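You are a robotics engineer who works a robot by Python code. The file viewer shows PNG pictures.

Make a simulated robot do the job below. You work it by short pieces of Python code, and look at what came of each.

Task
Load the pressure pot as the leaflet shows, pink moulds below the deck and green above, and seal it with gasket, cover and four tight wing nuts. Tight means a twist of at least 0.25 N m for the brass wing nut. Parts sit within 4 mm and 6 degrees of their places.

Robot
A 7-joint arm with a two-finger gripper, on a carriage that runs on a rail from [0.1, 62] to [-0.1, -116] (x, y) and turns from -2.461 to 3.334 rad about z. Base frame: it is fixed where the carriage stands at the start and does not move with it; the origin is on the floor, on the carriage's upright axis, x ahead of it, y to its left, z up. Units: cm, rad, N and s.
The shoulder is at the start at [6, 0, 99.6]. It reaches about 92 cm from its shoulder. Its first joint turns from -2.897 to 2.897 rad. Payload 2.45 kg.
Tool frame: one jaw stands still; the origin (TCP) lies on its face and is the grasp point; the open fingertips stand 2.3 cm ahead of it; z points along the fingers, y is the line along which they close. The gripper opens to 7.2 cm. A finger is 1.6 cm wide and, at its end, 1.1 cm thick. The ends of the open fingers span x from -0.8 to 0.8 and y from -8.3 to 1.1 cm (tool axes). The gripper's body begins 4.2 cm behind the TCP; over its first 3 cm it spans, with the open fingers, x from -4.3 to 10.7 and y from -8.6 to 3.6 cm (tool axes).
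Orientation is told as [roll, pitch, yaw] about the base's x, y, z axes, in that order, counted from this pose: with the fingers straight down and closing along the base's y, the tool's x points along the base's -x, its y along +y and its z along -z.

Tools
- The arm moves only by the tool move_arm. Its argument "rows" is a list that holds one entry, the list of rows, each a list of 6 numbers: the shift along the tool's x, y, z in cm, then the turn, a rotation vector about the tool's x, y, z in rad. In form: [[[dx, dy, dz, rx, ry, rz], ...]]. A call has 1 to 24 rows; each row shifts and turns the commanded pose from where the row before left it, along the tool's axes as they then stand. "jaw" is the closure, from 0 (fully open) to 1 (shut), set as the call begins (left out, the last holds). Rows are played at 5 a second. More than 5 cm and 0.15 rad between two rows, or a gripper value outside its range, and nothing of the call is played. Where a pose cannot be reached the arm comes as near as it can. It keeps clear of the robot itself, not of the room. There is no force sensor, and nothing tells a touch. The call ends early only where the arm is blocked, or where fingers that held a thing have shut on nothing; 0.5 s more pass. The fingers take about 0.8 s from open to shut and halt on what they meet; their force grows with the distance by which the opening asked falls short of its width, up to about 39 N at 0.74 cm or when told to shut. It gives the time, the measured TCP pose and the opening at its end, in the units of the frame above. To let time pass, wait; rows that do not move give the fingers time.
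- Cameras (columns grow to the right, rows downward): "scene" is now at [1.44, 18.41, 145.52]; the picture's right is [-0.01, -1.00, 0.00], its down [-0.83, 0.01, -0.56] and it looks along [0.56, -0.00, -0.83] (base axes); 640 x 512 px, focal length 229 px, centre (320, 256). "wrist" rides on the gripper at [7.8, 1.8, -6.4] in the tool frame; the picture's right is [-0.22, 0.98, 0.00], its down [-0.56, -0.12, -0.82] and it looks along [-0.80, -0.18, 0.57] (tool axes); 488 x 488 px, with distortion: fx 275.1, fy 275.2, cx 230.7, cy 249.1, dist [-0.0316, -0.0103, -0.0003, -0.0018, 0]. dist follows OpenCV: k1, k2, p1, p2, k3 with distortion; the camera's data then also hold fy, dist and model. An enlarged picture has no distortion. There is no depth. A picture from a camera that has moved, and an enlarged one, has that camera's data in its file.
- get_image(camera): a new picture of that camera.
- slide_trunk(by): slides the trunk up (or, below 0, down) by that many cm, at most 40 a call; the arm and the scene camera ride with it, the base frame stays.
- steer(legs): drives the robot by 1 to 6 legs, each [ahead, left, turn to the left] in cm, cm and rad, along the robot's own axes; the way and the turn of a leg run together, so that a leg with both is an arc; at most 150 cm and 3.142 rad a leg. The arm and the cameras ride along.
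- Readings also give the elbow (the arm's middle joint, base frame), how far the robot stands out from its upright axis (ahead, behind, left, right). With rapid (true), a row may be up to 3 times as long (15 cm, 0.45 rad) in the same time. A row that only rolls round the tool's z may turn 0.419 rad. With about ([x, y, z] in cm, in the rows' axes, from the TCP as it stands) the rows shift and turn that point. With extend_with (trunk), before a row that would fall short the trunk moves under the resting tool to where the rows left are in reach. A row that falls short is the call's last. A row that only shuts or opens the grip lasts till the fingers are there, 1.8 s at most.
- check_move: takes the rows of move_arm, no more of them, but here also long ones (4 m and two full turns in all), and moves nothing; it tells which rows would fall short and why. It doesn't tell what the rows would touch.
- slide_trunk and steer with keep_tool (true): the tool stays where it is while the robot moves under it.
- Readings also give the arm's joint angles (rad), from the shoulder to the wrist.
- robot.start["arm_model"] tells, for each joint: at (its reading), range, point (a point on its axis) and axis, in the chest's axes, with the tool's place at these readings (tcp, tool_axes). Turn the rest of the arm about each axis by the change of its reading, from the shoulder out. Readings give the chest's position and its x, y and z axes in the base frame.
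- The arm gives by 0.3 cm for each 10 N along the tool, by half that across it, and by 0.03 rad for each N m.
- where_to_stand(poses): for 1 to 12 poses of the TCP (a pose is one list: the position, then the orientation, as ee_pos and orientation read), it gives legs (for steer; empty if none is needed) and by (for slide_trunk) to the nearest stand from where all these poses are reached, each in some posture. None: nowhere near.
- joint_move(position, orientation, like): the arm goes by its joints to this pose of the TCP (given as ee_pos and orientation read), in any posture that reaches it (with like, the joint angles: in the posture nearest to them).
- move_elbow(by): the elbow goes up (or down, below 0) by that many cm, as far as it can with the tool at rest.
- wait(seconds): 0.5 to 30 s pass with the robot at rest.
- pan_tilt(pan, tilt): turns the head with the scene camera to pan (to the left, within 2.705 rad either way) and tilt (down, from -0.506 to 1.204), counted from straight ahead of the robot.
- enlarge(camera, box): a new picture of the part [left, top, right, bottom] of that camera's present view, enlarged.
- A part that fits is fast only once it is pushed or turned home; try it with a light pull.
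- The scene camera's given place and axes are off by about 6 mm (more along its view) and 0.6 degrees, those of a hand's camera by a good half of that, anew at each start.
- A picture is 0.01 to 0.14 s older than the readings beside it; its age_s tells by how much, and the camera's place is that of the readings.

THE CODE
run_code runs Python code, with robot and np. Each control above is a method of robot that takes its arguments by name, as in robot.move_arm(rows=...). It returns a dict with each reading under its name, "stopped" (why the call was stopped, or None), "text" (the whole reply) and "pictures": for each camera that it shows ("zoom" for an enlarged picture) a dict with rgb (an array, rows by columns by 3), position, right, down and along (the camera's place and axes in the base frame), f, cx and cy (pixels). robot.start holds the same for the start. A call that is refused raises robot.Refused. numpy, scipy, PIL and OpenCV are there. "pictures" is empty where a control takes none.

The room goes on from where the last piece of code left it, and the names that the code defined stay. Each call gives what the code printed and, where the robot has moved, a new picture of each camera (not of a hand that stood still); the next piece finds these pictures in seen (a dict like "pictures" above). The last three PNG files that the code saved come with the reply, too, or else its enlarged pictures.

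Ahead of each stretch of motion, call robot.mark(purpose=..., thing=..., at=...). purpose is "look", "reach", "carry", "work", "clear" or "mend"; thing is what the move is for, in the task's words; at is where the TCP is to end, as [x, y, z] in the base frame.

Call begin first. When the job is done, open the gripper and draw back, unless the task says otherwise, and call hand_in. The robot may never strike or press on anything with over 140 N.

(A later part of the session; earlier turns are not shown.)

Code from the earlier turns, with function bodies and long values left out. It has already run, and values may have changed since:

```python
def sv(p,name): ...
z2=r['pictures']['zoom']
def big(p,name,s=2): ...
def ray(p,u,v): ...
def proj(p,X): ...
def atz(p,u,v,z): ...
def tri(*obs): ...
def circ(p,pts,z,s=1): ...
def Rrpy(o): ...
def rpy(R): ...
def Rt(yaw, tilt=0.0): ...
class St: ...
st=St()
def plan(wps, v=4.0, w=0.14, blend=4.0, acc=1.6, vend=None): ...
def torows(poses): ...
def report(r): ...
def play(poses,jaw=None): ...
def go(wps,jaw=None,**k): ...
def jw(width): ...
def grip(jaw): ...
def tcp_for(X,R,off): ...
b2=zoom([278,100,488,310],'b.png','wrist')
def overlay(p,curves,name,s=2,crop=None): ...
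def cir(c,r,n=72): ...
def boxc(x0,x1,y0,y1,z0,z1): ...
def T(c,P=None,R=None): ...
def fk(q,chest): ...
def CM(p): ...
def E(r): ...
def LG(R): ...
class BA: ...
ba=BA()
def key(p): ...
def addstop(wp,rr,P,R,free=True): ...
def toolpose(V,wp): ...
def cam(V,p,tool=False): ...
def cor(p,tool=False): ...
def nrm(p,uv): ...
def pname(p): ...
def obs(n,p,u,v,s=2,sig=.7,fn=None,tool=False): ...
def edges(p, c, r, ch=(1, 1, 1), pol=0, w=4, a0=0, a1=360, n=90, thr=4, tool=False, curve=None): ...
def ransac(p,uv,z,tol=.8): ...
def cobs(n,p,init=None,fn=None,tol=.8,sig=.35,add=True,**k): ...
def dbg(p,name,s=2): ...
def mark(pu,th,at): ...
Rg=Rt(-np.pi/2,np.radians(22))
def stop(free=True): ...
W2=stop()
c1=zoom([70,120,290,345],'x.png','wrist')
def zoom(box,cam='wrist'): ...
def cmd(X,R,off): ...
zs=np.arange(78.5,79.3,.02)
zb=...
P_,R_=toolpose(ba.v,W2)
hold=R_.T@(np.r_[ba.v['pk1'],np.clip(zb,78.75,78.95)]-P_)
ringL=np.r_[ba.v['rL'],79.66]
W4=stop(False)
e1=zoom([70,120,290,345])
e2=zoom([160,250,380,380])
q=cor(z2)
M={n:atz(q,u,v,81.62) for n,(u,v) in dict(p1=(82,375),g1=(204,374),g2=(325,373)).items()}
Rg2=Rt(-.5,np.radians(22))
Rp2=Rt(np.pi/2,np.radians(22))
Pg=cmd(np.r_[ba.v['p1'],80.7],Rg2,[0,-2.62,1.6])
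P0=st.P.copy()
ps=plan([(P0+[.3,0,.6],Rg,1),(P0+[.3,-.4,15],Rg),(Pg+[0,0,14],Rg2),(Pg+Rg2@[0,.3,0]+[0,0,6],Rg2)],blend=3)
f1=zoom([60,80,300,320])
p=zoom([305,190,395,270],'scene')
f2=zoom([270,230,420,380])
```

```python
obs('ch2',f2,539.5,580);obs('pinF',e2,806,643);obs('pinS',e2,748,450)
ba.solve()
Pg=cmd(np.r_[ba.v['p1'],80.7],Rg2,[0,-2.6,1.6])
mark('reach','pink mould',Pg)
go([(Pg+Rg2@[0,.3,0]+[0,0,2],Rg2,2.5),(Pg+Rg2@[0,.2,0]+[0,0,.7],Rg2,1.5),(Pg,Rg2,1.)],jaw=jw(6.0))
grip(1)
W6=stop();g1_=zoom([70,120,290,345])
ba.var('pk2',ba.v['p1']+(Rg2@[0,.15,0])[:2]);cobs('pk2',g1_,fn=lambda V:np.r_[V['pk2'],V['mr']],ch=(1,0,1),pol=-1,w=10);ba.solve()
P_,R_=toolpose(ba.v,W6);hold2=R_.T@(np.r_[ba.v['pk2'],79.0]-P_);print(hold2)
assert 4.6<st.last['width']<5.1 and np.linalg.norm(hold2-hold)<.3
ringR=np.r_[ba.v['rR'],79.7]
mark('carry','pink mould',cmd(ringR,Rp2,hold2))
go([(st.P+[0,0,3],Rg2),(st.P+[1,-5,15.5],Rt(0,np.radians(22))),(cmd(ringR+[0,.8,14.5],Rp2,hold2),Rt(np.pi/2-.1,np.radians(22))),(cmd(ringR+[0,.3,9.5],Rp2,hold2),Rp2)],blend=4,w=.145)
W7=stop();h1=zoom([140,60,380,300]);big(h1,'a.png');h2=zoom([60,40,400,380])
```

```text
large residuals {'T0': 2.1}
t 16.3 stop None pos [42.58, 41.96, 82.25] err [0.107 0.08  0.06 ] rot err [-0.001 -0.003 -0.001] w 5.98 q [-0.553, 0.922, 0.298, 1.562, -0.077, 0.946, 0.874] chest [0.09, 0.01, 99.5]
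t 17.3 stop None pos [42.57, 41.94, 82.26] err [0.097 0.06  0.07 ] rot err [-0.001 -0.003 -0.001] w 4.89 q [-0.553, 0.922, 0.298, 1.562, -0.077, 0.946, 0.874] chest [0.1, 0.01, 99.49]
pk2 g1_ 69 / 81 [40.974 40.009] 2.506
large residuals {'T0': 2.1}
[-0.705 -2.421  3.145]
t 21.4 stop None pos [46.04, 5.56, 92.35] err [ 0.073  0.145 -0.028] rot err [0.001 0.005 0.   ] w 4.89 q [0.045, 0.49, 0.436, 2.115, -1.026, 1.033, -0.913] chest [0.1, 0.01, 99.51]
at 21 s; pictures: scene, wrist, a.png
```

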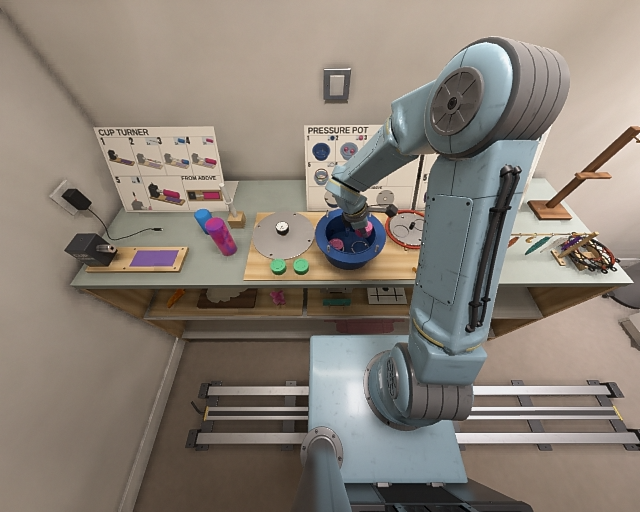

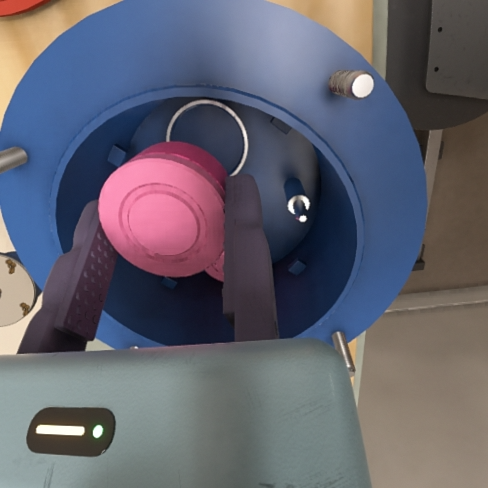

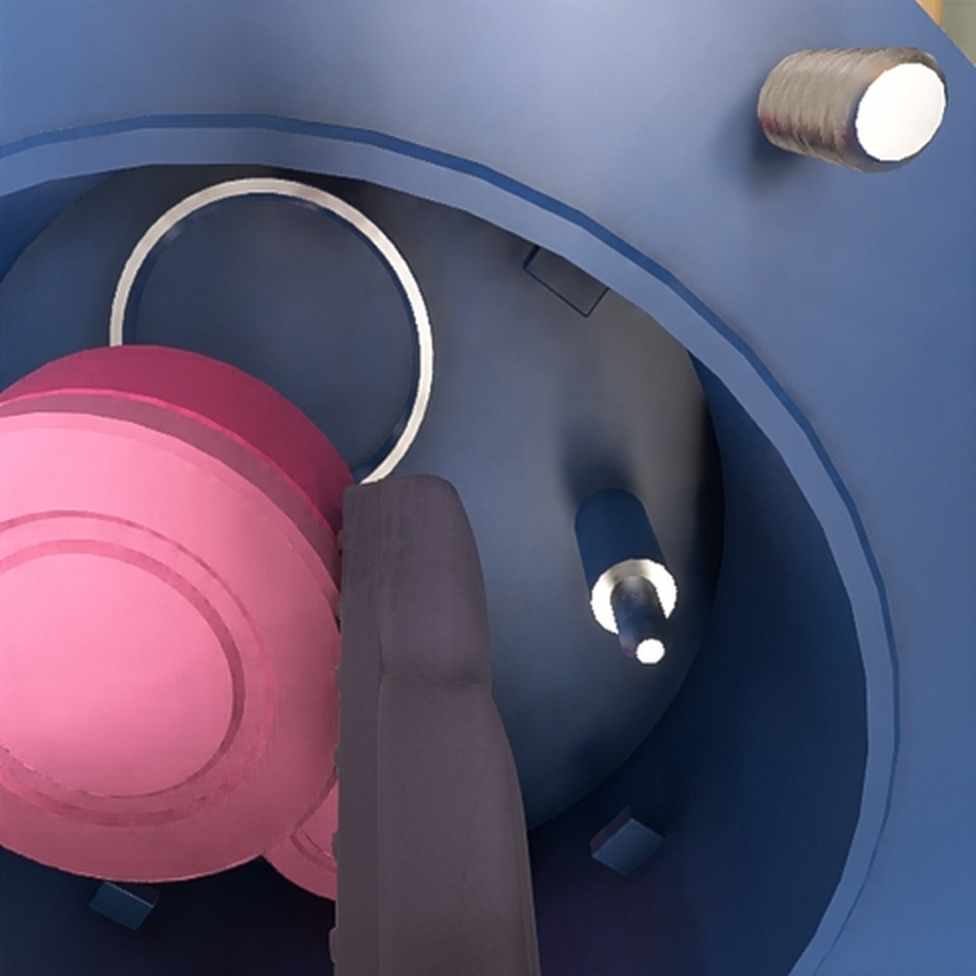

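```python
ba.var('pinN',[42.65,8.85,85.25]);obs('pinN',h1,650,651);obs('stNRt',h1,901,111)
ba.terms['pinz']=lambda V:(V['pinN'][2:]-V['pinF'][2:])/.02
for n in ('stFLt','stNLt','stNRt'): ba.terms[n+'z']=lambda V,n=n:(V[n][2:]-V['stFRt'][2:])/.02
cobs('rRi',h1,fn=lambda V:np.r_[V['rR'],V['rg'][[0,1]]],ch=(1,0,0),pol=1,w=4,thr=8)
cobs('rRo',h1,fn=lambda V:np.r_[V['rR'],V['rg'][[0,2]]],ch=(1,0,0),pol=-1,w=4,thr=8)
cobs('rim',h2,ch=(1,1,1),pol=1,w=4,thr=2)
ba.solve();ba.show('sc','wm','d0','rim','rL','rR','rg','pinF','pinN','pinS','stFRt','stFLt','stNLt','stNRt')
print(toolpose(ba.v,W7)[0]-st.P)
P_,R_=toolpose(ba.v,W6);hold2=R_.T@(np.r_[ba.v['pk2'],79.0]-P_)
ringR=np.r_[ba.v['rR'],79.68]+[0,-.04,0]
go([(cmd(ringR+[0,0,2.5],Rp2,hold2),Rp2,3),(cmd(ringR,Rp2,hold2),Rp2,.9)],blend=1.5)
W8=stop(False);e3=zoom([70,120,290,345]);e4=zoom([160,250,380,380]);big(e3,'a.png');big(e4,'c.png');p=zoom([305,190,395,270],'scene');big(p,'b.png')
```

```text
rRi h1 33 / 38 [48.517  4.738] 2.742
rRo h1 32 / 33 [48.517  4.739] 2.961
rim h2 36 / 42 [48.521  9.05 ] 8.001
large residuals {}
sc [ 0.059  0.022  0.215 -0.005 -0.008  0.002] +- [0.094 0.096 0.081 0.001 0.001 0.001]
wm [-0.364 -0.031  0.439 -0.001  0.004  0.002] +- [0.026 0.023 0.047 0.001 0.001 0.001]
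d0 [ 0.092 -0.021 -0.006  0.001 -0.001  0.001] +- [0.03  0.03  0.033 0.001 0.001 0.001]
rim [48.51   8.893 88.666  7.986] +- [0.022 0.023 0.056 0.011]
rL [48.513 13.201] +- [0.024 0.023]
rR [48.502  4.586] +- [0.022 0.022]
rg [80.17   2.736  2.957] +- [0.06  0.006 0.006]
pinF [54.303  8.908 85.298] +- [0.03  0.038 0.063]
pinN [42.718  8.887 85.298] +- [0.03  0.039 0.066]
pinS [54.323  8.874 83.233] +- [0.03  0.039 0.069]
stFRt [55.737  1.65  91.17 ] +- [0.041 0.036 0.059]
stFLt [55.741 16.088 91.163] +- [0.032 0.029 0.062]
stNLt [41.339 16.144 91.17 ] +- [0.051 0.04  0.062]
stNRt [41.29   1.712 91.176] +- [0.026 0.026 0.06 ]
[ 0.081  0.019 -0.062]
t 23.0 stop None pos [46.09, 5.15, 83.05] err [0.088 0.045 0.183] rot err [ 0.001 -0.004 -0.002] w 4.89 q [-0.016, 0.689, 0.351, 2.161, -1.211, 0.84, -0.592] chest [0.08, 0.01, 99.54]
at 23 s; pictures: scene, wrist, a.png, c.png, b.png
```

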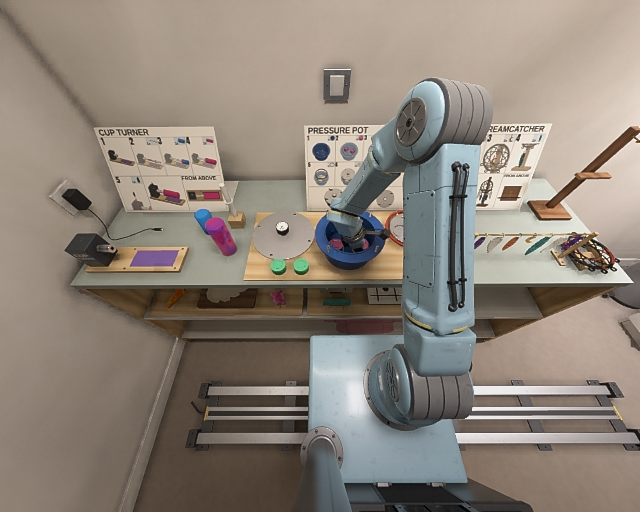

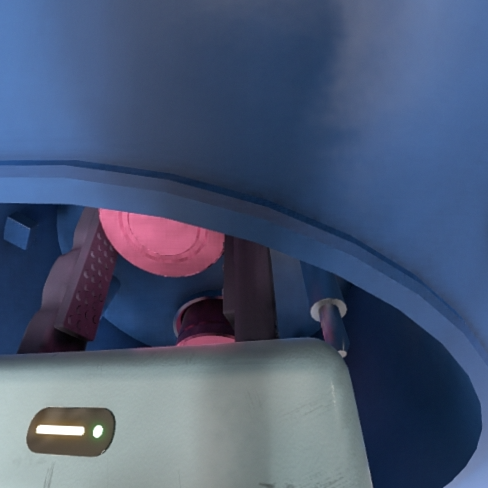

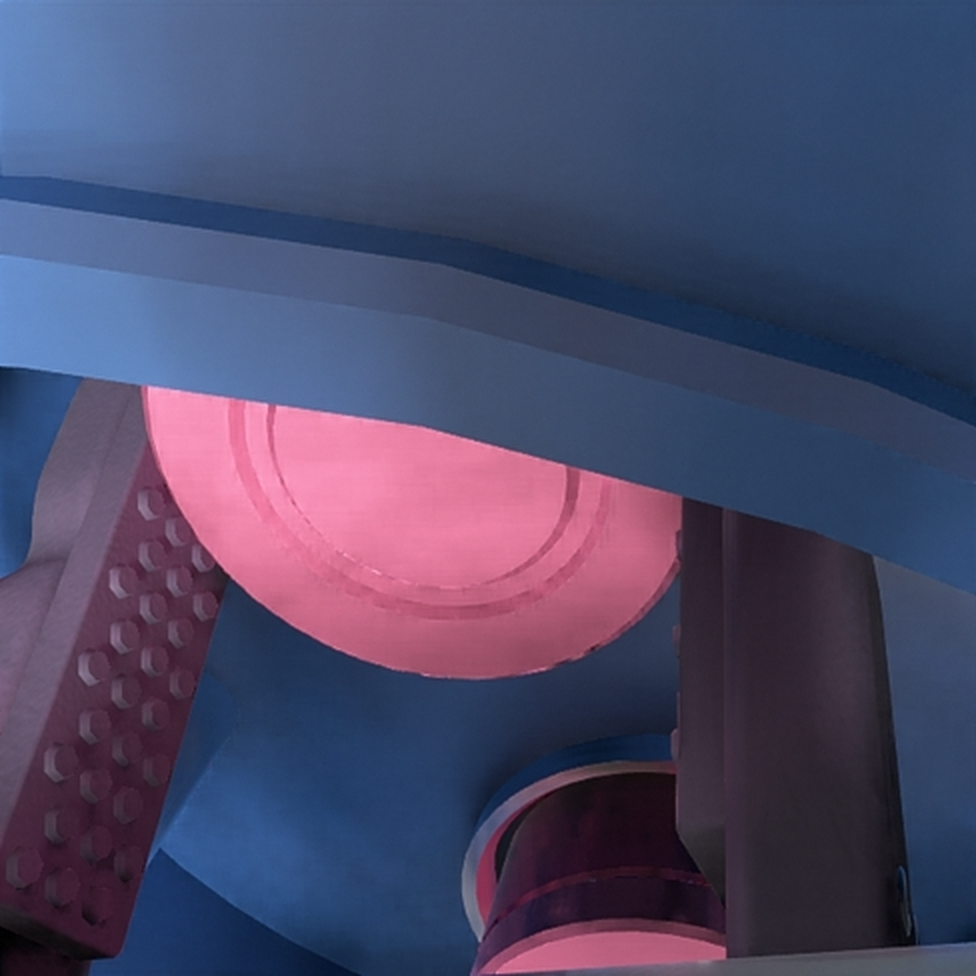

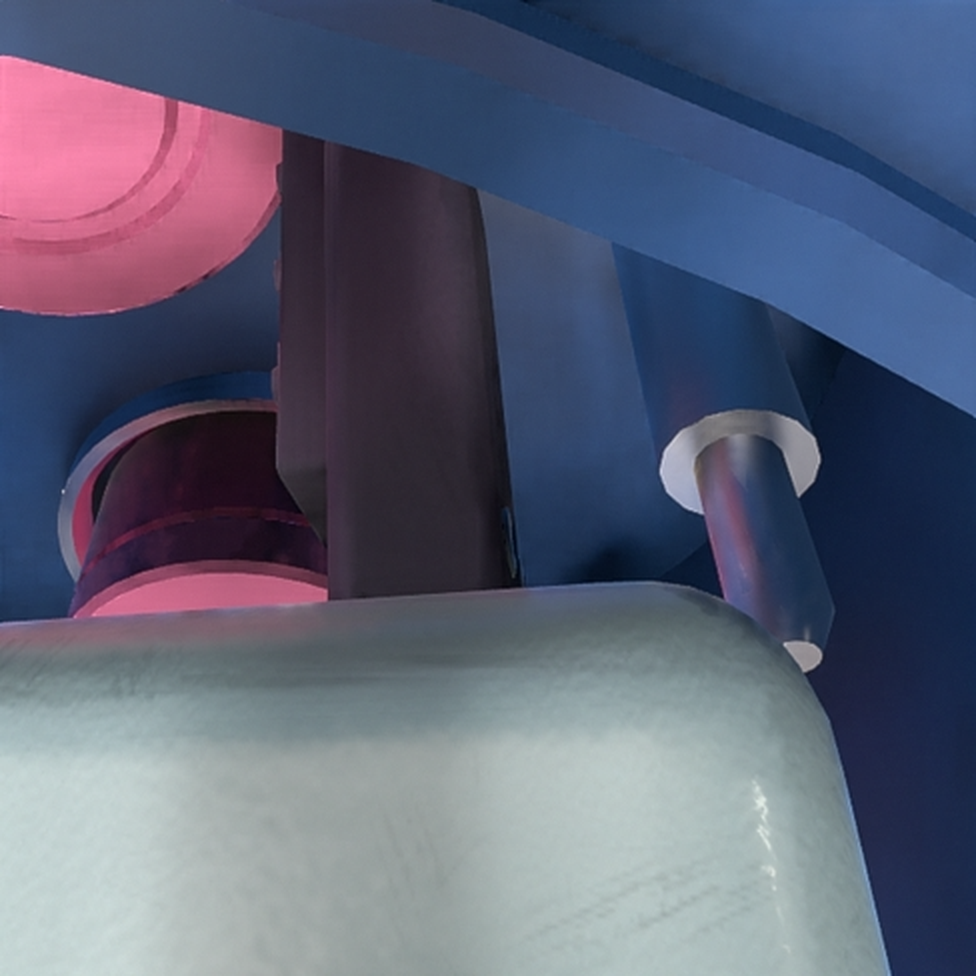

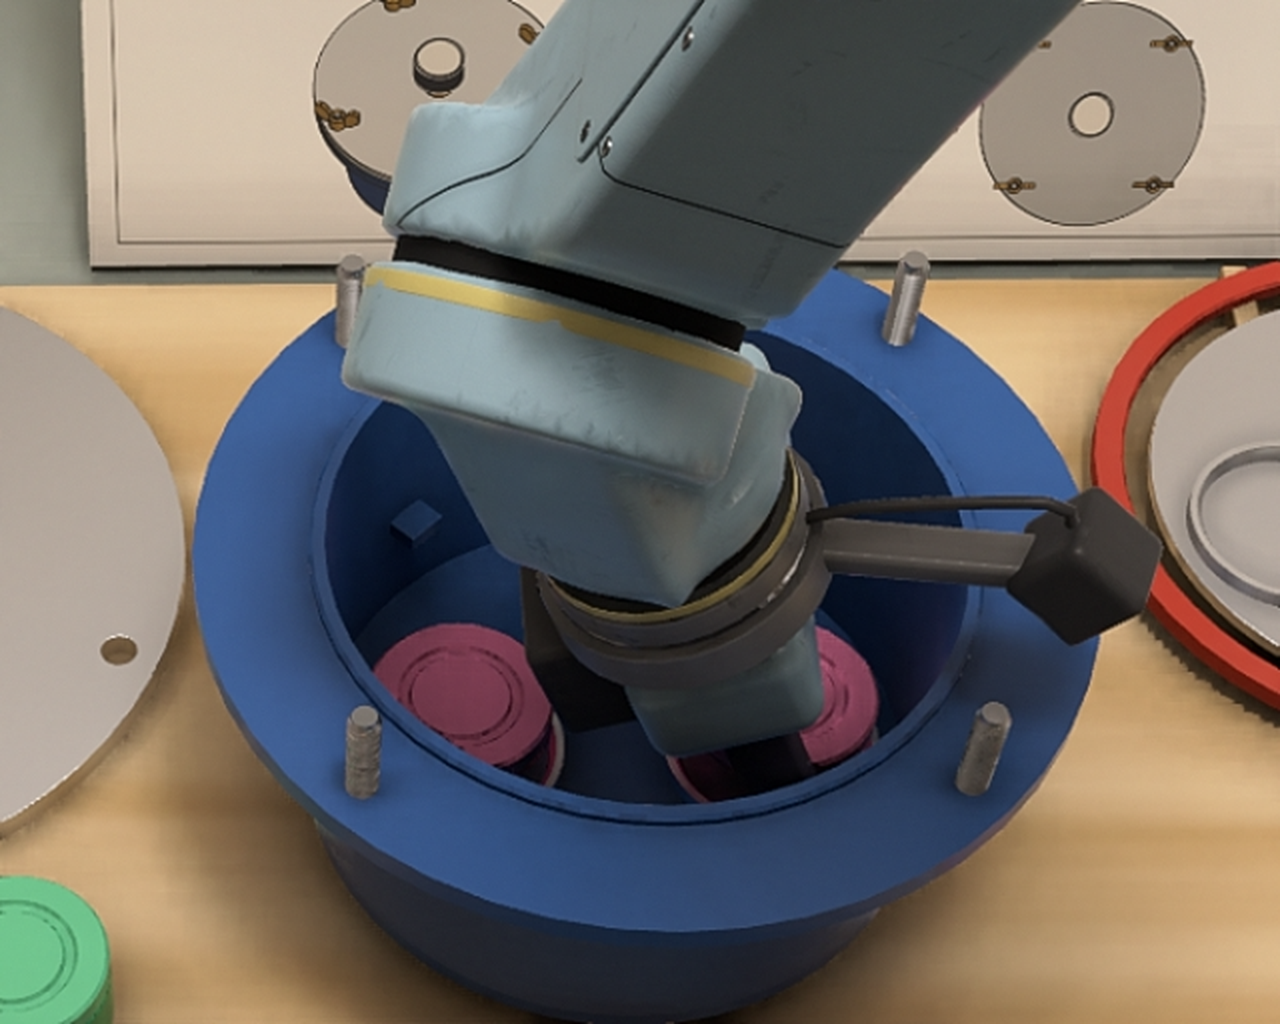

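```python
obs('pinN',e4,797,657)
ba.var('pinSN',[42.7,8.87,83.23]);obs('pinSN',e4,740,462);obs('pinSN',h1,635,598)
cobs('rLo',e4,fn=lambda V:np.r_[V['rL'],V['rg'][[0,2]]],ch=(1,0,0),pol=-1,w=8,thr=3)
ba.solve()
P_,R_=toolpose(ba.v,W8);print(P_-st.P,LG(R_@st.R.T),P_+R_@hold2,ba.v['rR'])
P_,R_=toolpose(ba.v,W4);print(P_+R_@hold,ba.v['rL'])
```

```text
rLo e4 29 / 40 [48.605 13.38 ] 2.987
large residuals {'T8': 2.9}
[ 0.022 -0.08   0.133] [ 0.    -0.004 -0.002] [48.443  4.483 79.829] [48.507  4.568]
[48.45  13.176 79.831] [48.52  13.182]
at 23 s; pictures: none, as the robot has not moved
```

```python
ba.show('dk','knob','dh1','dh2')
print(circ(cor(b2),[(652,628),(700,572),(742,602),(690,656),(725,641)],ba.v['knob'][2]-.05,2))
d=ba.v['dh2']-ba.v['dh1'];ang=np.arctan2(d[1],d[0]);print(ang)
Rd=Rt(np.pi/2+ang);K=np.r_[(ba.v['dh1'][:2]+ba.v['dh2'][:2]+2*ba.v['dk'][:2])/4,80.8]
Pg=cmd(K,Rd,[0,-.88,2.3])
Rd2=Rt(np.pi/2)
print(robot.check_move(rows=[torows([(st.P+[0,0,15],Rp2),(Pg+[0,0,14],Rd),(Pg,Rd),(Pg+[0,0,15],Rd),(np.array([47.7,8.9,98]),Rd2),(np.array([47.7,8.9,86]),Rd2)])])['text'])
mark('clear','pink mould',st.P+[-.3,.4,14])
grip(jw(5.7))
P0=st.P.copy()
ps=plan([(P0+[-.3,0,.6],Rp2,1),(P0+[-.3,.4,14.5],Rp2),(Pg+[0,0,14],Rd),(Pg+Rd@[0,.4,0]+[0,0,4],Rd)],blend=3)
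mark('reach','deck',Pg)
play(ps)
W9=stop();i1=zoom([60,0,400,340]);big(i1,'a.png');sp2=zoom([305,190,395,270],'scene');big(sp2,'b.png')
```

```text
dk [ 57.339 -15.121  80.129   7.685] +- [0.033 0.029 0.057 0.009]
knob [ 57.352 -15.062  82.848] +- [0.044 0.035 0.073]
dh1 [ 51.869 -17.089  80.128] +- [0.033 0.034 0.062]
dh2 [ 62.803 -13.151  80.089] +- [0.045 0.037 0.072]
(array([ 57.4 , -15.11]), np.float64(0.78), np.float64(0.05))
0.3457127593771218
every row is in reach
t 23.6 stop None pos [45.99, 5.22, 82.89] err [-0.012  0.115  0.023] rot err [ 0.001 -0.004 -0.002] w 5.71 q [-0.017, 0.691, 0.349, 2.161, -1.213, 0.84, -0.588] chest [0.1, 0.01, 99.52]
t 27.0 stop None pos [56.08, -15.5, 87.08] err [ 0.045  0.021 -0.022] rot err [ 0.005 -0.     0.   ] w 5.71 q [0.661, 0.773, 0.536, 1.759, -0.771, 0.887, -2.002] chest [0.04, 0.04, 99.75]
at 27 s; pictures: scene, wrist, a.png, b.png
```

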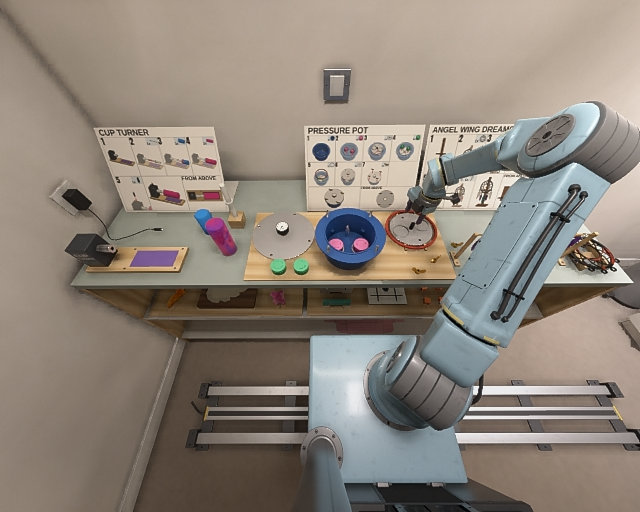

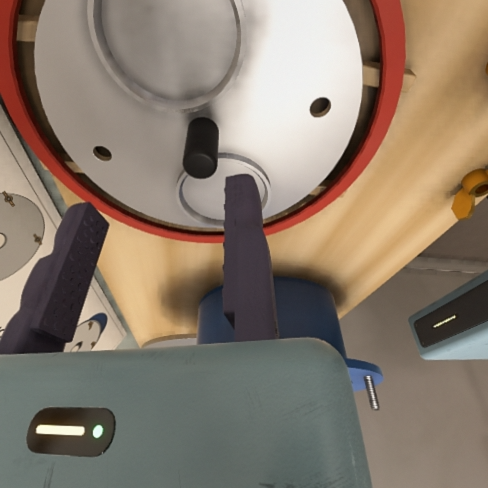

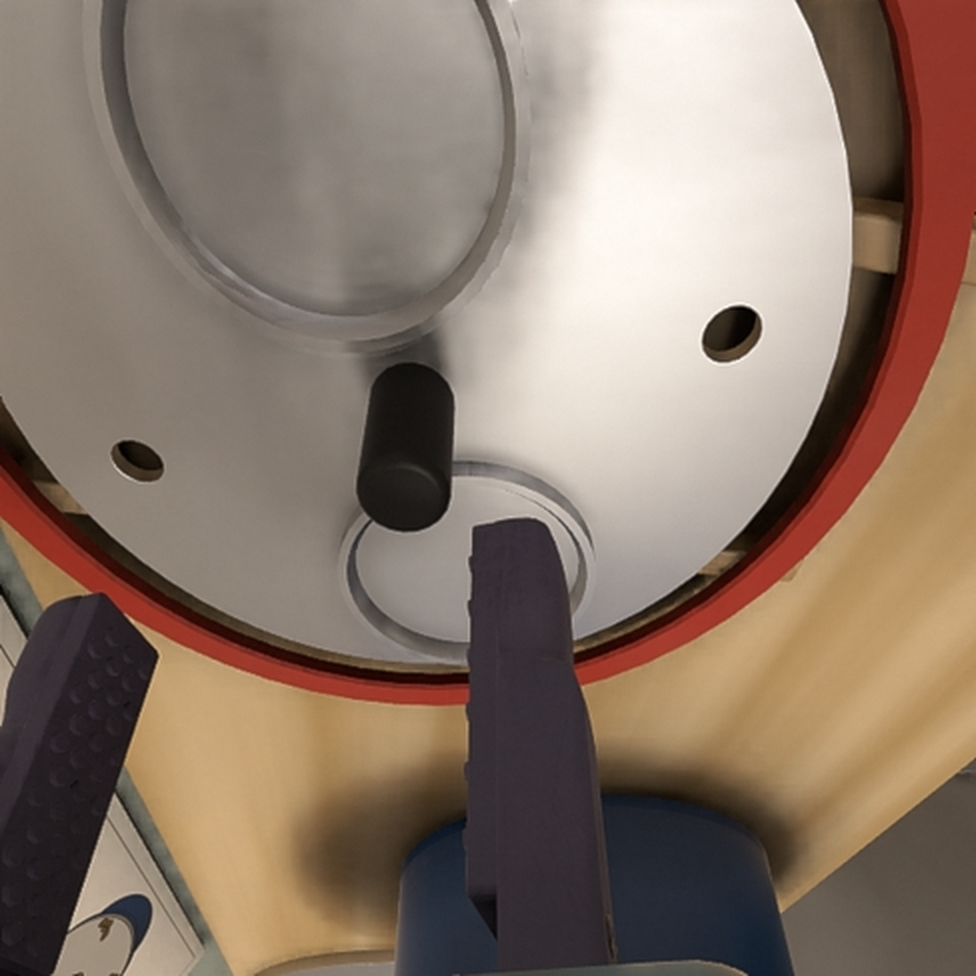

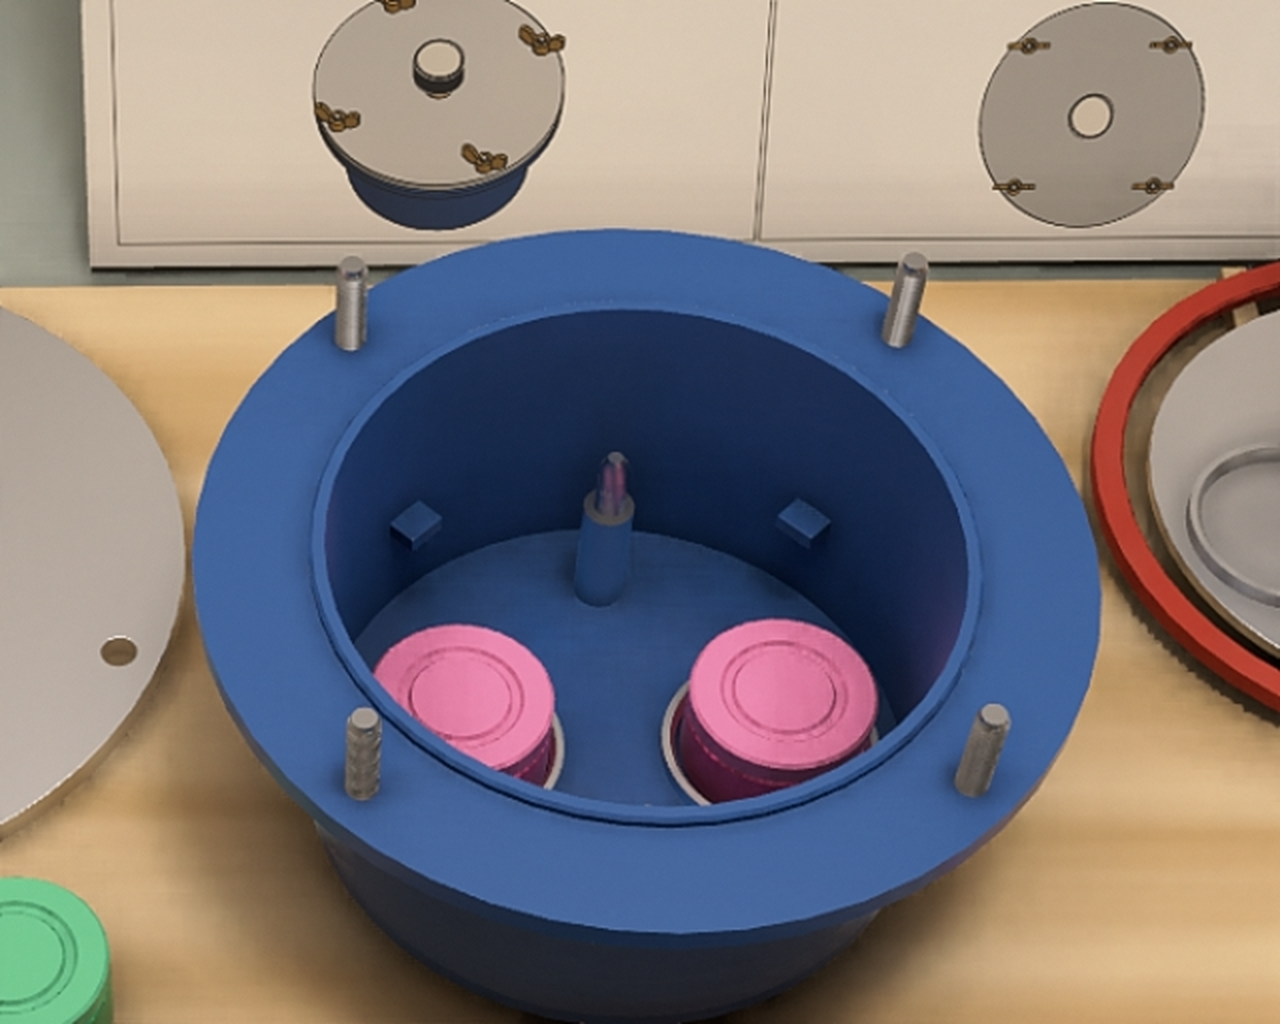

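```python
obs('dh1',i1,732,334);obs('dh2',i1,137.5,461)
ba.solve();ba.show('dh1','dh2','dk','d0')
for n in ('rL','rR'): cobs('m'+n,sp2,fn=lambda V:np.r_[V[n],82.4,2.48],ch=(1,0,0),pol=-1,w=5,add=False)
K=np.r_[(ba.v['dh1'][:2]+ba.v['dh2'][:2]+2*ba.v['dk'][:2])/4,80.85]
Pg=cmd(K,Rd,[0,-.84,2.3])
mark('reach','deck',Pg)
go([(Pg+Rd@[0,.3,0]+[0,0,.7],Rd,1.5),(Pg,Rd,1.)],jaw=jw(2.8))
grip(1)
W10=stop();j1=zoom([50,60,400,410]);big(j1,'a.png')
```

```text
large residuals {'T8': 2.8}
dh1 [ 51.9   -17.101  80.104] +- [0.027 0.027 0.054]
dh2 [ 62.818 -13.151  80.09 ] +- [0.033 0.031 0.059]
dk [ 57.363 -15.126  80.116   7.688] +- [0.028 0.026 0.054 0.009]
d0 [ 0.102 -0.038 -0.012  0.001 -0.     0.001] +- [0.028 0.028 0.031 0.001 0.001 0.001]
mrL sp2 62 / 73 [48.39  13.159] 2.493
mrR sp2 82 / 90 [48.508  4.541] 2.494
t 28.3 stop None pos [56.57, -15.46, 83.11] err [ 0.101 -0.088 -0.052] rot err [ 0.004  0.    -0.001] w 2.85 q [0.63, 0.843, 0.496, 1.758, -0.794, 0.808, -1.941] chest [0.04, 0.04, 99.75]
t 29.0 stop None pos [56.59, -15.45, 83.1] err [ 0.121 -0.078 -0.062] rot err [ 0.004  0.    -0.001] w 1.49 q [0.63, 0.843, 0.496, 1.756, -0.794, 0.808, -1.941] chest [0.05, 0.04, 99.74]
at 29 s; pictures: scene, wrist, a.png
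```

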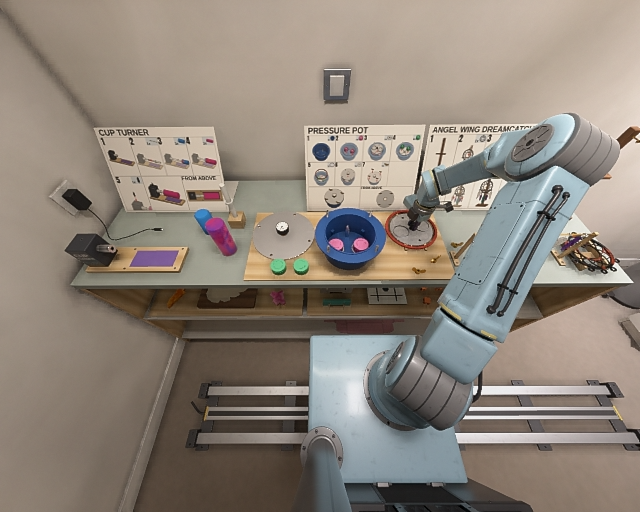

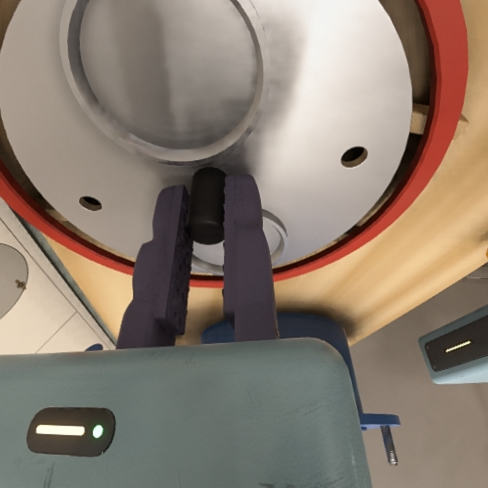

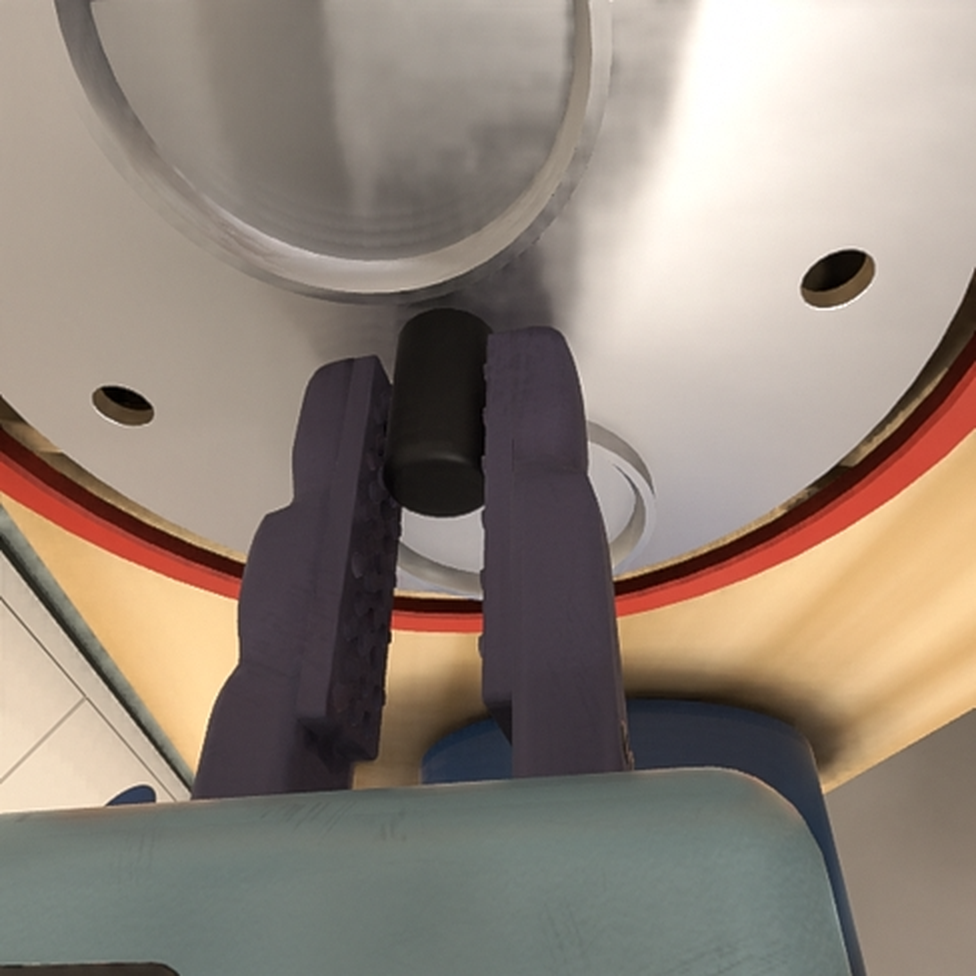

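```python
ba.var('dA',ba.v['dh1'][:2]);ba.var('dB',ba.v['dh2'][:2])
obs('dA',j1,838,279,fn=lambda V:np.r_[V['dA'],V['dh1'][2]]);obs('dB',j1,123,405.5,fn=lambda V:np.r_[V['dB'],V['dh2'][2]])
ba.terms['dAB']=lambda V:np.array([(np.linalg.norm(V['dA']-V['dB'])-np.linalg.norm((V['dh1']-V['dh2'])[:2]))/.005])
ba.solve();ba.show('dA','dB','dh1','dh2','pinF','pinN')
P_,R_=toolpose(ba.v,W10);hA=R_.T@(np.r_[ba.v['dA'],ba.v['dh1'][2]]-P_);hB=R_.T@(np.r_[ba.v['dB'],ba.v['dh2'][2]]-P_);print(hA,hB)
d=Rd2@(hB-hA);e=ba.v['pinF']-ba.v['pinN'];dy=np.arctan2(e[1],e[0])*.5-np.arctan2(d[1],d[0]);print(dy)
Rd3=Rt(np.pi/2+dy);hD=(hA+hB)/2;C0=(ba.v['pinF'][:2]+ba.v['pinN'][:2]+2*ba.v['rim'][:2])/4
mark('carry','deck',cmd(np.r_[C0,83.65],Rd3,hD))
go([(st.P+[0,0,1.2],Rd,1.5),(st.P+[0,0,15.5],Rd),(cmd(np.r_[C0,95.5],Rd3,hD),Rd3),(cmd(np.r_[C0,89.8],Rd3,hD),Rd3,2.5)],blend=2.5)
W11=stop();k1=zoom([50,60,400,410]);big(k1,'a.png');sp3=zoom([305,190,395,270],'scene');big(sp3,'b.png')
```

```text
large residuals {'T8': 2.6}
dA [ 51.825 -17.166] +- [0.047 0.052]
dB [ 62.74  -13.214] +- [0.045 0.061]
dh1 [ 51.903 -17.107  80.097] +- [0.026 0.027 0.053]
dh2 [ 62.819 -13.156  80.079] +- [0.033 0.031 0.057]
pinF [54.315  8.876 85.3  ] +- [0.027 0.034 0.059]
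pinN [42.711  8.863 85.294] +- [0.023 0.037 0.06 ]
[-0.003  5.03   3.025] [-0.024 -6.579  3.049]
-0.0011901369421271585
t 32.4 stop None pos [47.7, 9.05, 92.89] err [0.06  0.144 0.035] rot err [0.004 0.    0.003] w 1.49 q [0.248, 0.494, 0.588, 2.082, -0.63, 0.794, -1.161] chest [0.07, 0.04, 99.72]
at 32 s; pictures: scene, wrist, a.png, b.png
```

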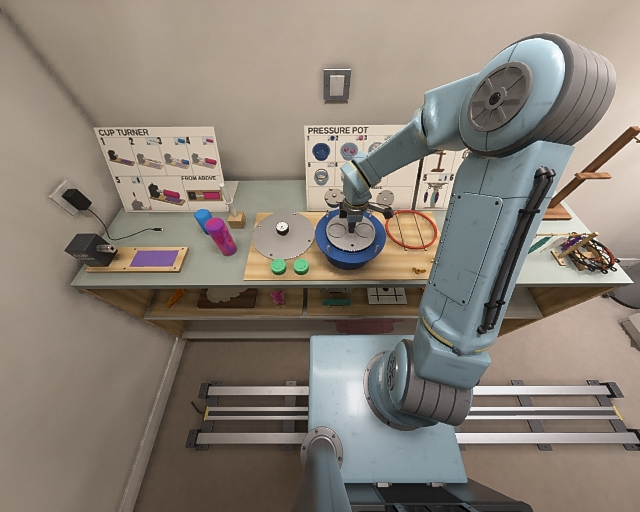

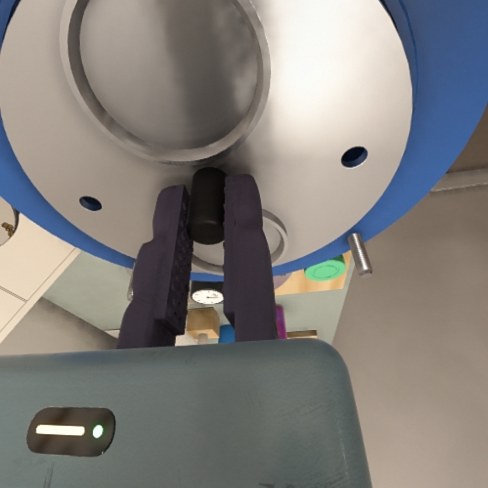

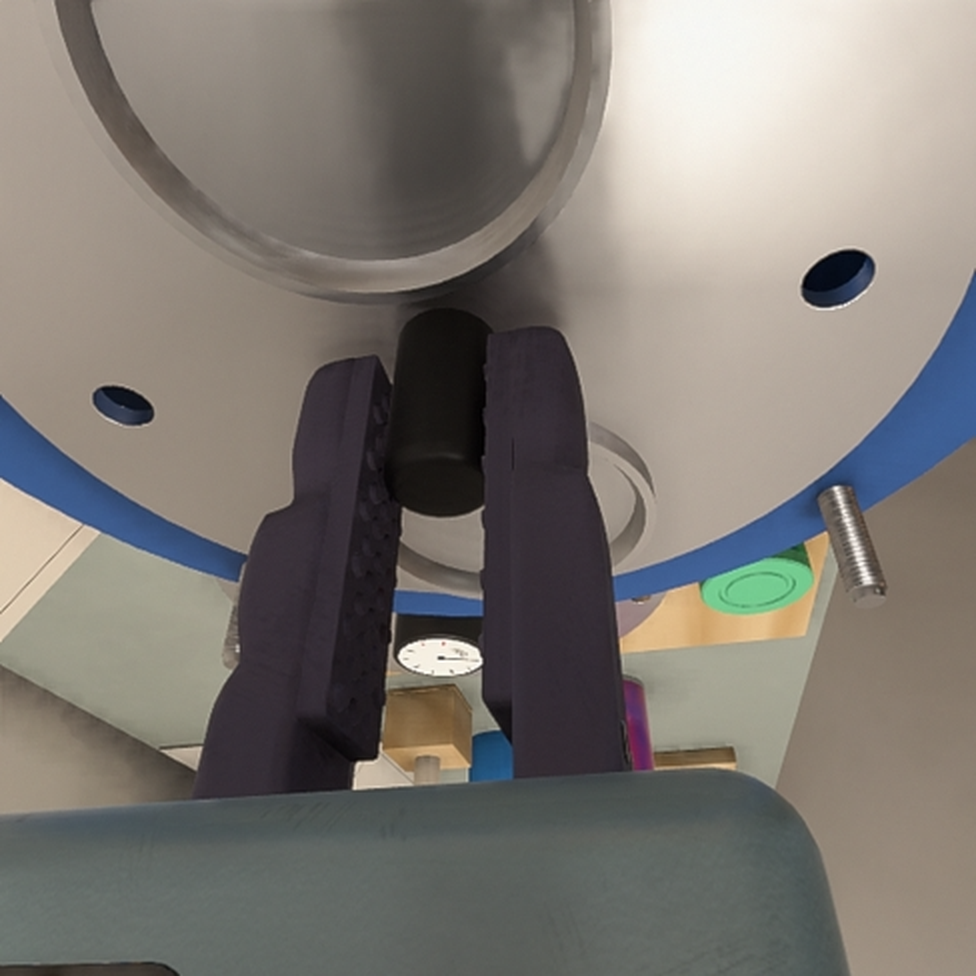

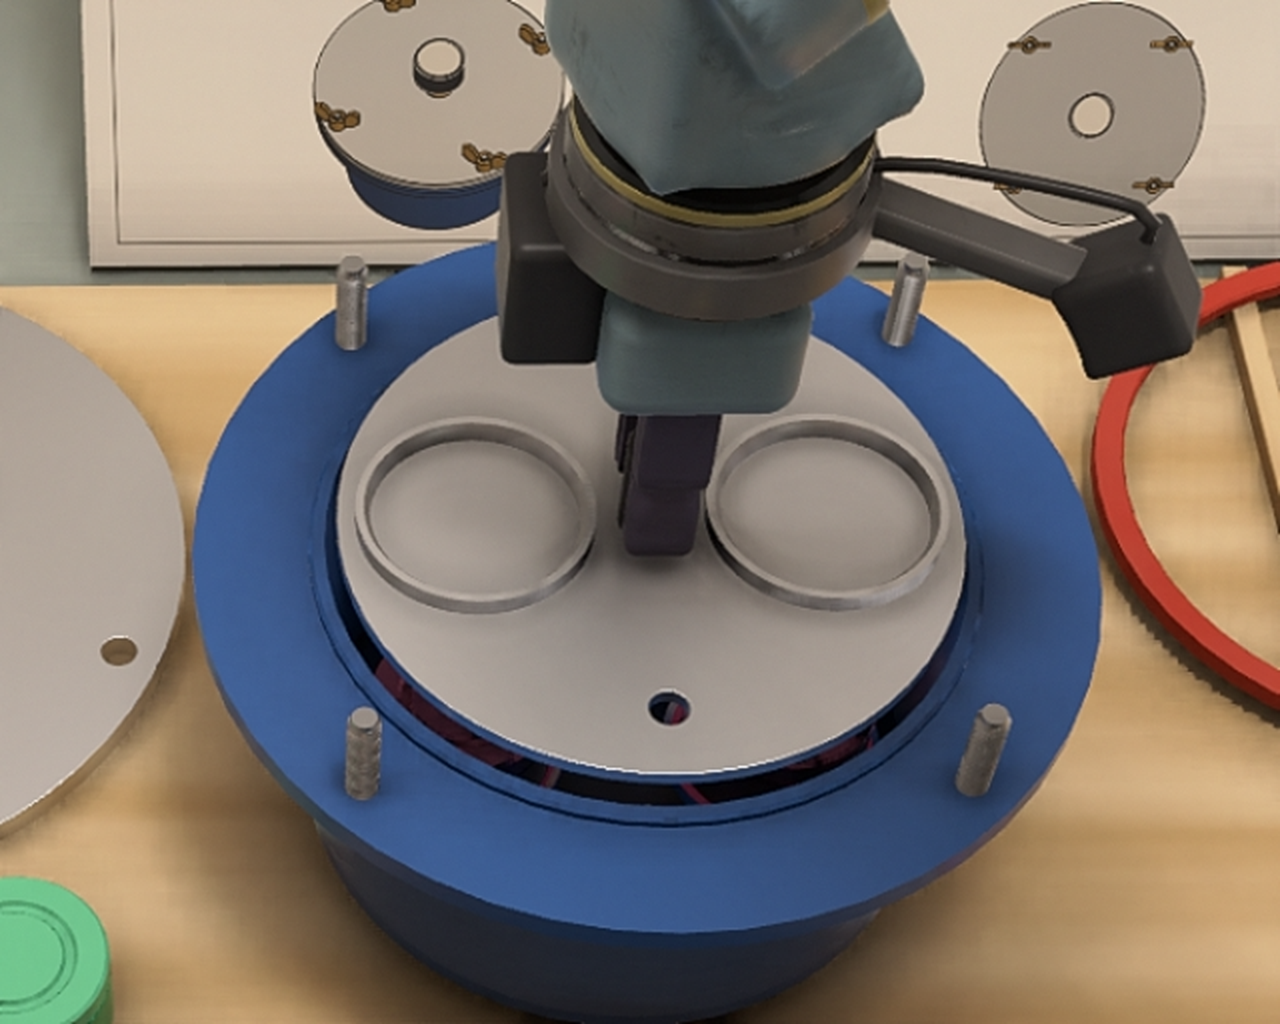

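```python
obs('stNLt',k1,870,600);ba.solve()
P_,R_=toolpose(ba.v,W11);print(P_-st.P,P_+R_@hA,P_+R_@hB);ba.show('rim','pinF','pinN')
zt=(P_+R_@hD)[2]
cobs('rimx',sp3,fn=lambda V:V['rim'],pol=1,w=3,a0=95,a1=265,thr=2,add=False)
cobs('dkx',sp3,fn=lambda V:np.r_[V['rim'][:2],zt,7.69],ch=(1,0,0),pol=-1,w=5,add=False)
q=cor(sp3);print('hole',atz(q,669.5/2,708.5/2,zt));print([atz(q,u/2,v/2,91.17) for u,v in [(352,265),(914,261),(365,718),(993,714)]]);ba.show('stFLt','stFRt','stNLt','stNRt')
for s_ in (1,-1): cobs('drx%d'%s_,sp3,fn=lambda V:np.r_[V['rim'][:2]+[0,4.3*s_],zt+.5,2.74],pol=1,w=3,thr=1.5,add=False)
dbg(sp3,'a.png')
```

```text
large residuals {'T8': 2.4, 'T11': 2.1}
[-0.009 -0.025 -0.073] [42.603  8.888 89.754] [54.211  8.932 89.736]
rim [48.513  8.867 88.679  7.986] +- [0.018 0.019 0.052 0.01 ]
pinF [54.31   8.873 85.302] +- [0.026 0.034 0.058]
pinN [42.708  8.86  85.297] +- [0.022 0.037 0.059]
rimx sp3 90 / 90 [48.523  8.871] 7.988
dkx sp3 74 / 75 [48.371  8.886] 7.691
hole [42.582  8.867 89.745]
[array([55.698, 16.076, 91.17 ]), array([55.685,  1.705, 91.17 ]), array([41.322, 16.086, 91.17 ]), array([41.31 ,  1.741, 91.17 ])]
stFLt [55.749 16.06  91.173] +- [0.029 0.025 0.056]
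stFRt [55.748  1.62  91.179] +- [0.037 0.032 0.053]
stNLt [41.333 16.11  91.179] +- [0.035 0.037 0.054]
stNRt [41.29   1.691 91.186] +- [0.024 0.024 0.054]
drx1 sp3 82 / 85 [48.369 13.187] 2.742
drx-1 sp3 90 / 90 [48.389  4.59 ] 2.742
at 32 s; pictures: a.png
```

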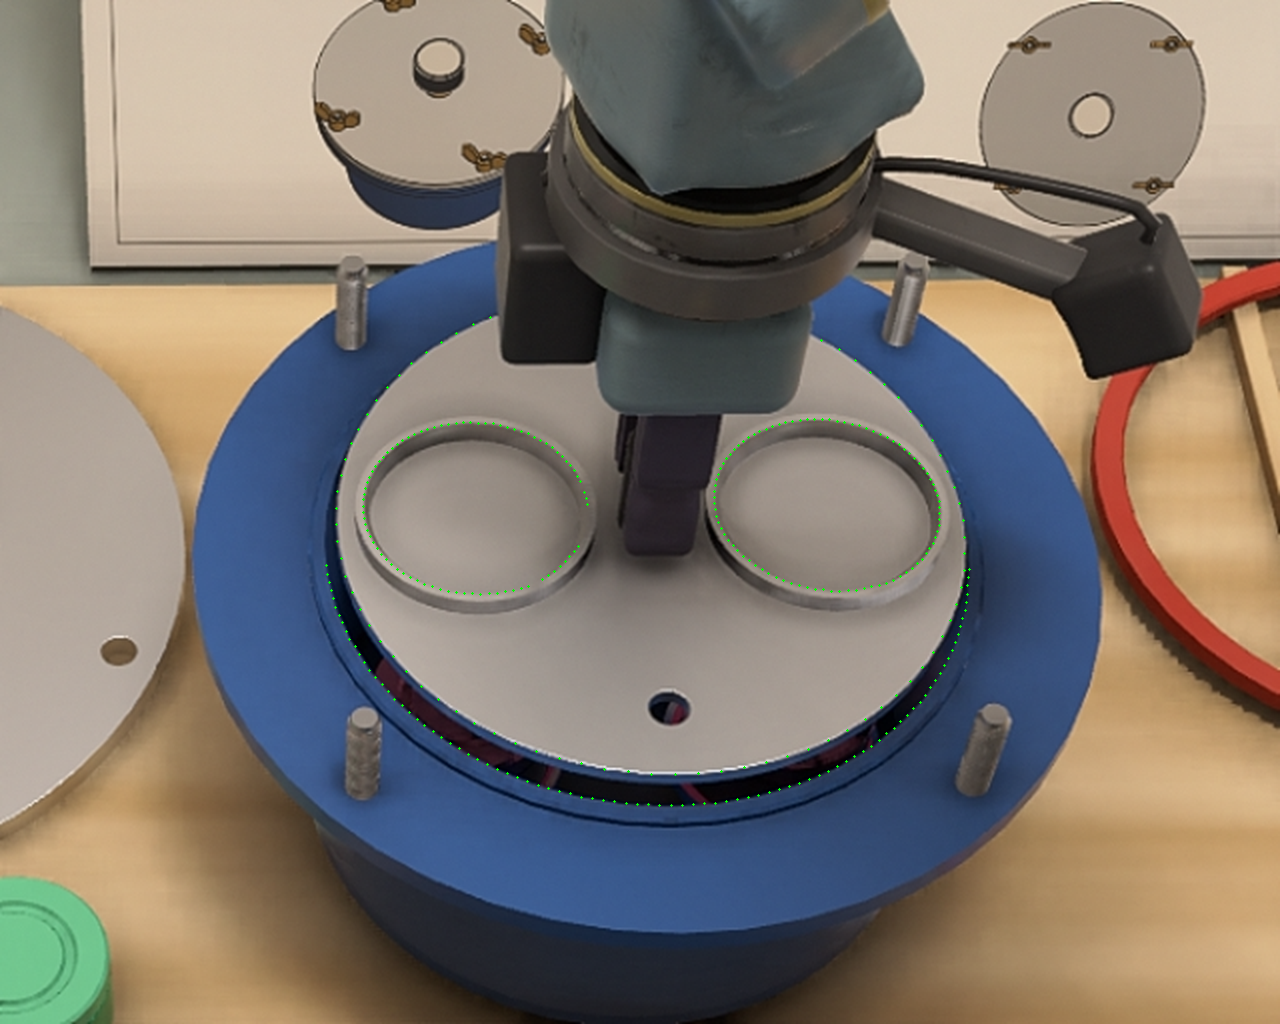

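```python
P1=st.P+[.11,-.025,0]
go([(P1+[0,0,-.6],Rd3,.8),(P1+[0,0,-3.7],Rd3,1.5),(P1+[0,0,85.2-zt],Rd3,.6)],blend=.5)
W12=stop(False);k2=zoom([50,60,400,410]);big(k2,'a.png')
```

```text
t 33.8 stop None pos [47.87, 8.86, 88.39] err [ 0.12  -0.021  0.08 ] rot err [0.005 0.001 0.001] w 1.49 q [0.19, 0.579, 0.517, 2.108, -0.679, 0.668, -1.056] chest [0.06, 0.05, 99.72]
at 34 s; pictures: scene, wrist, a.png
```

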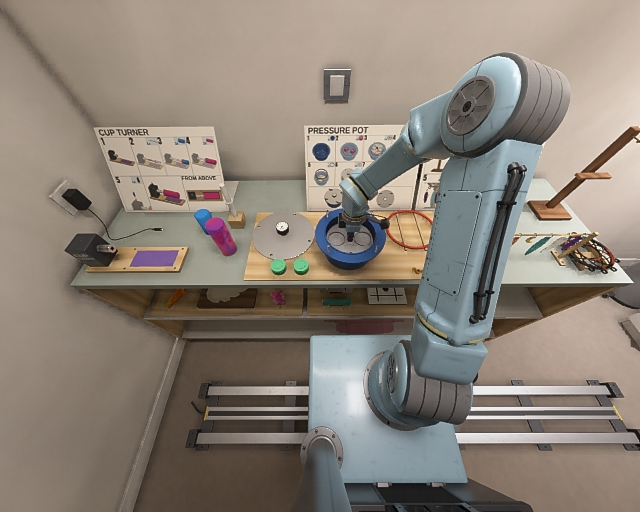

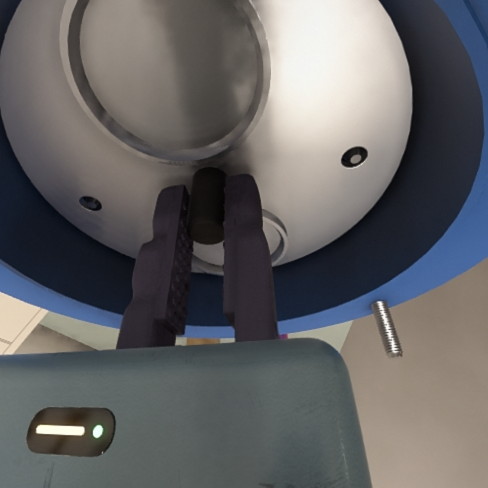

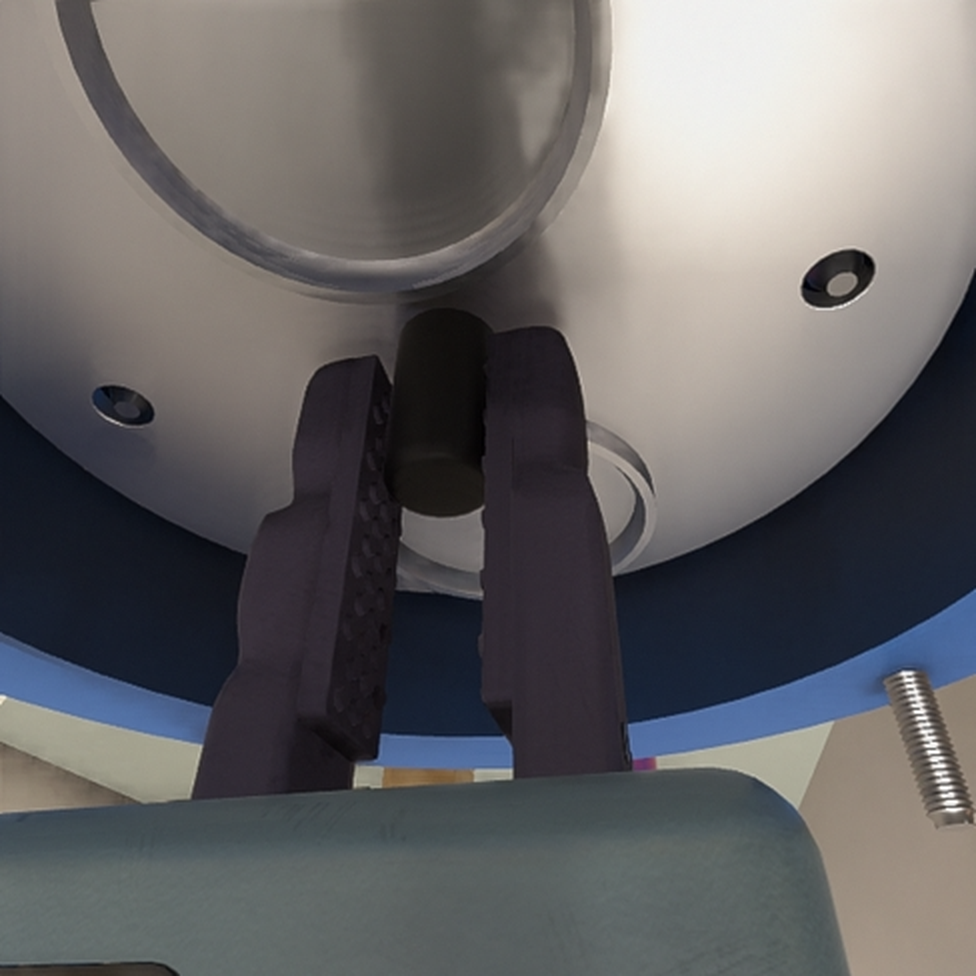

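```python
go([(st.P+[0,0,-1.62],Rd3,.6)])
W13=stop(False);k3=zoom([50,60,400,410]);big(k3,'a.png');sp4=zoom([305,190,395,270],'scene');big(sp4,'b.png')
```

```text
t 34.6 stop None pos [47.89, 9.03, 86.78] err [0.14  0.149 0.09 ] rot err [0.004 0.001 0.001] w 1.49 q [0.168, 0.609, 0.487, 2.114, -0.698, 0.627, -1.018] chest [0.02, 0.06, 99.73]
at 35 s; pictures: scene, wrist, a.png, b.png
```

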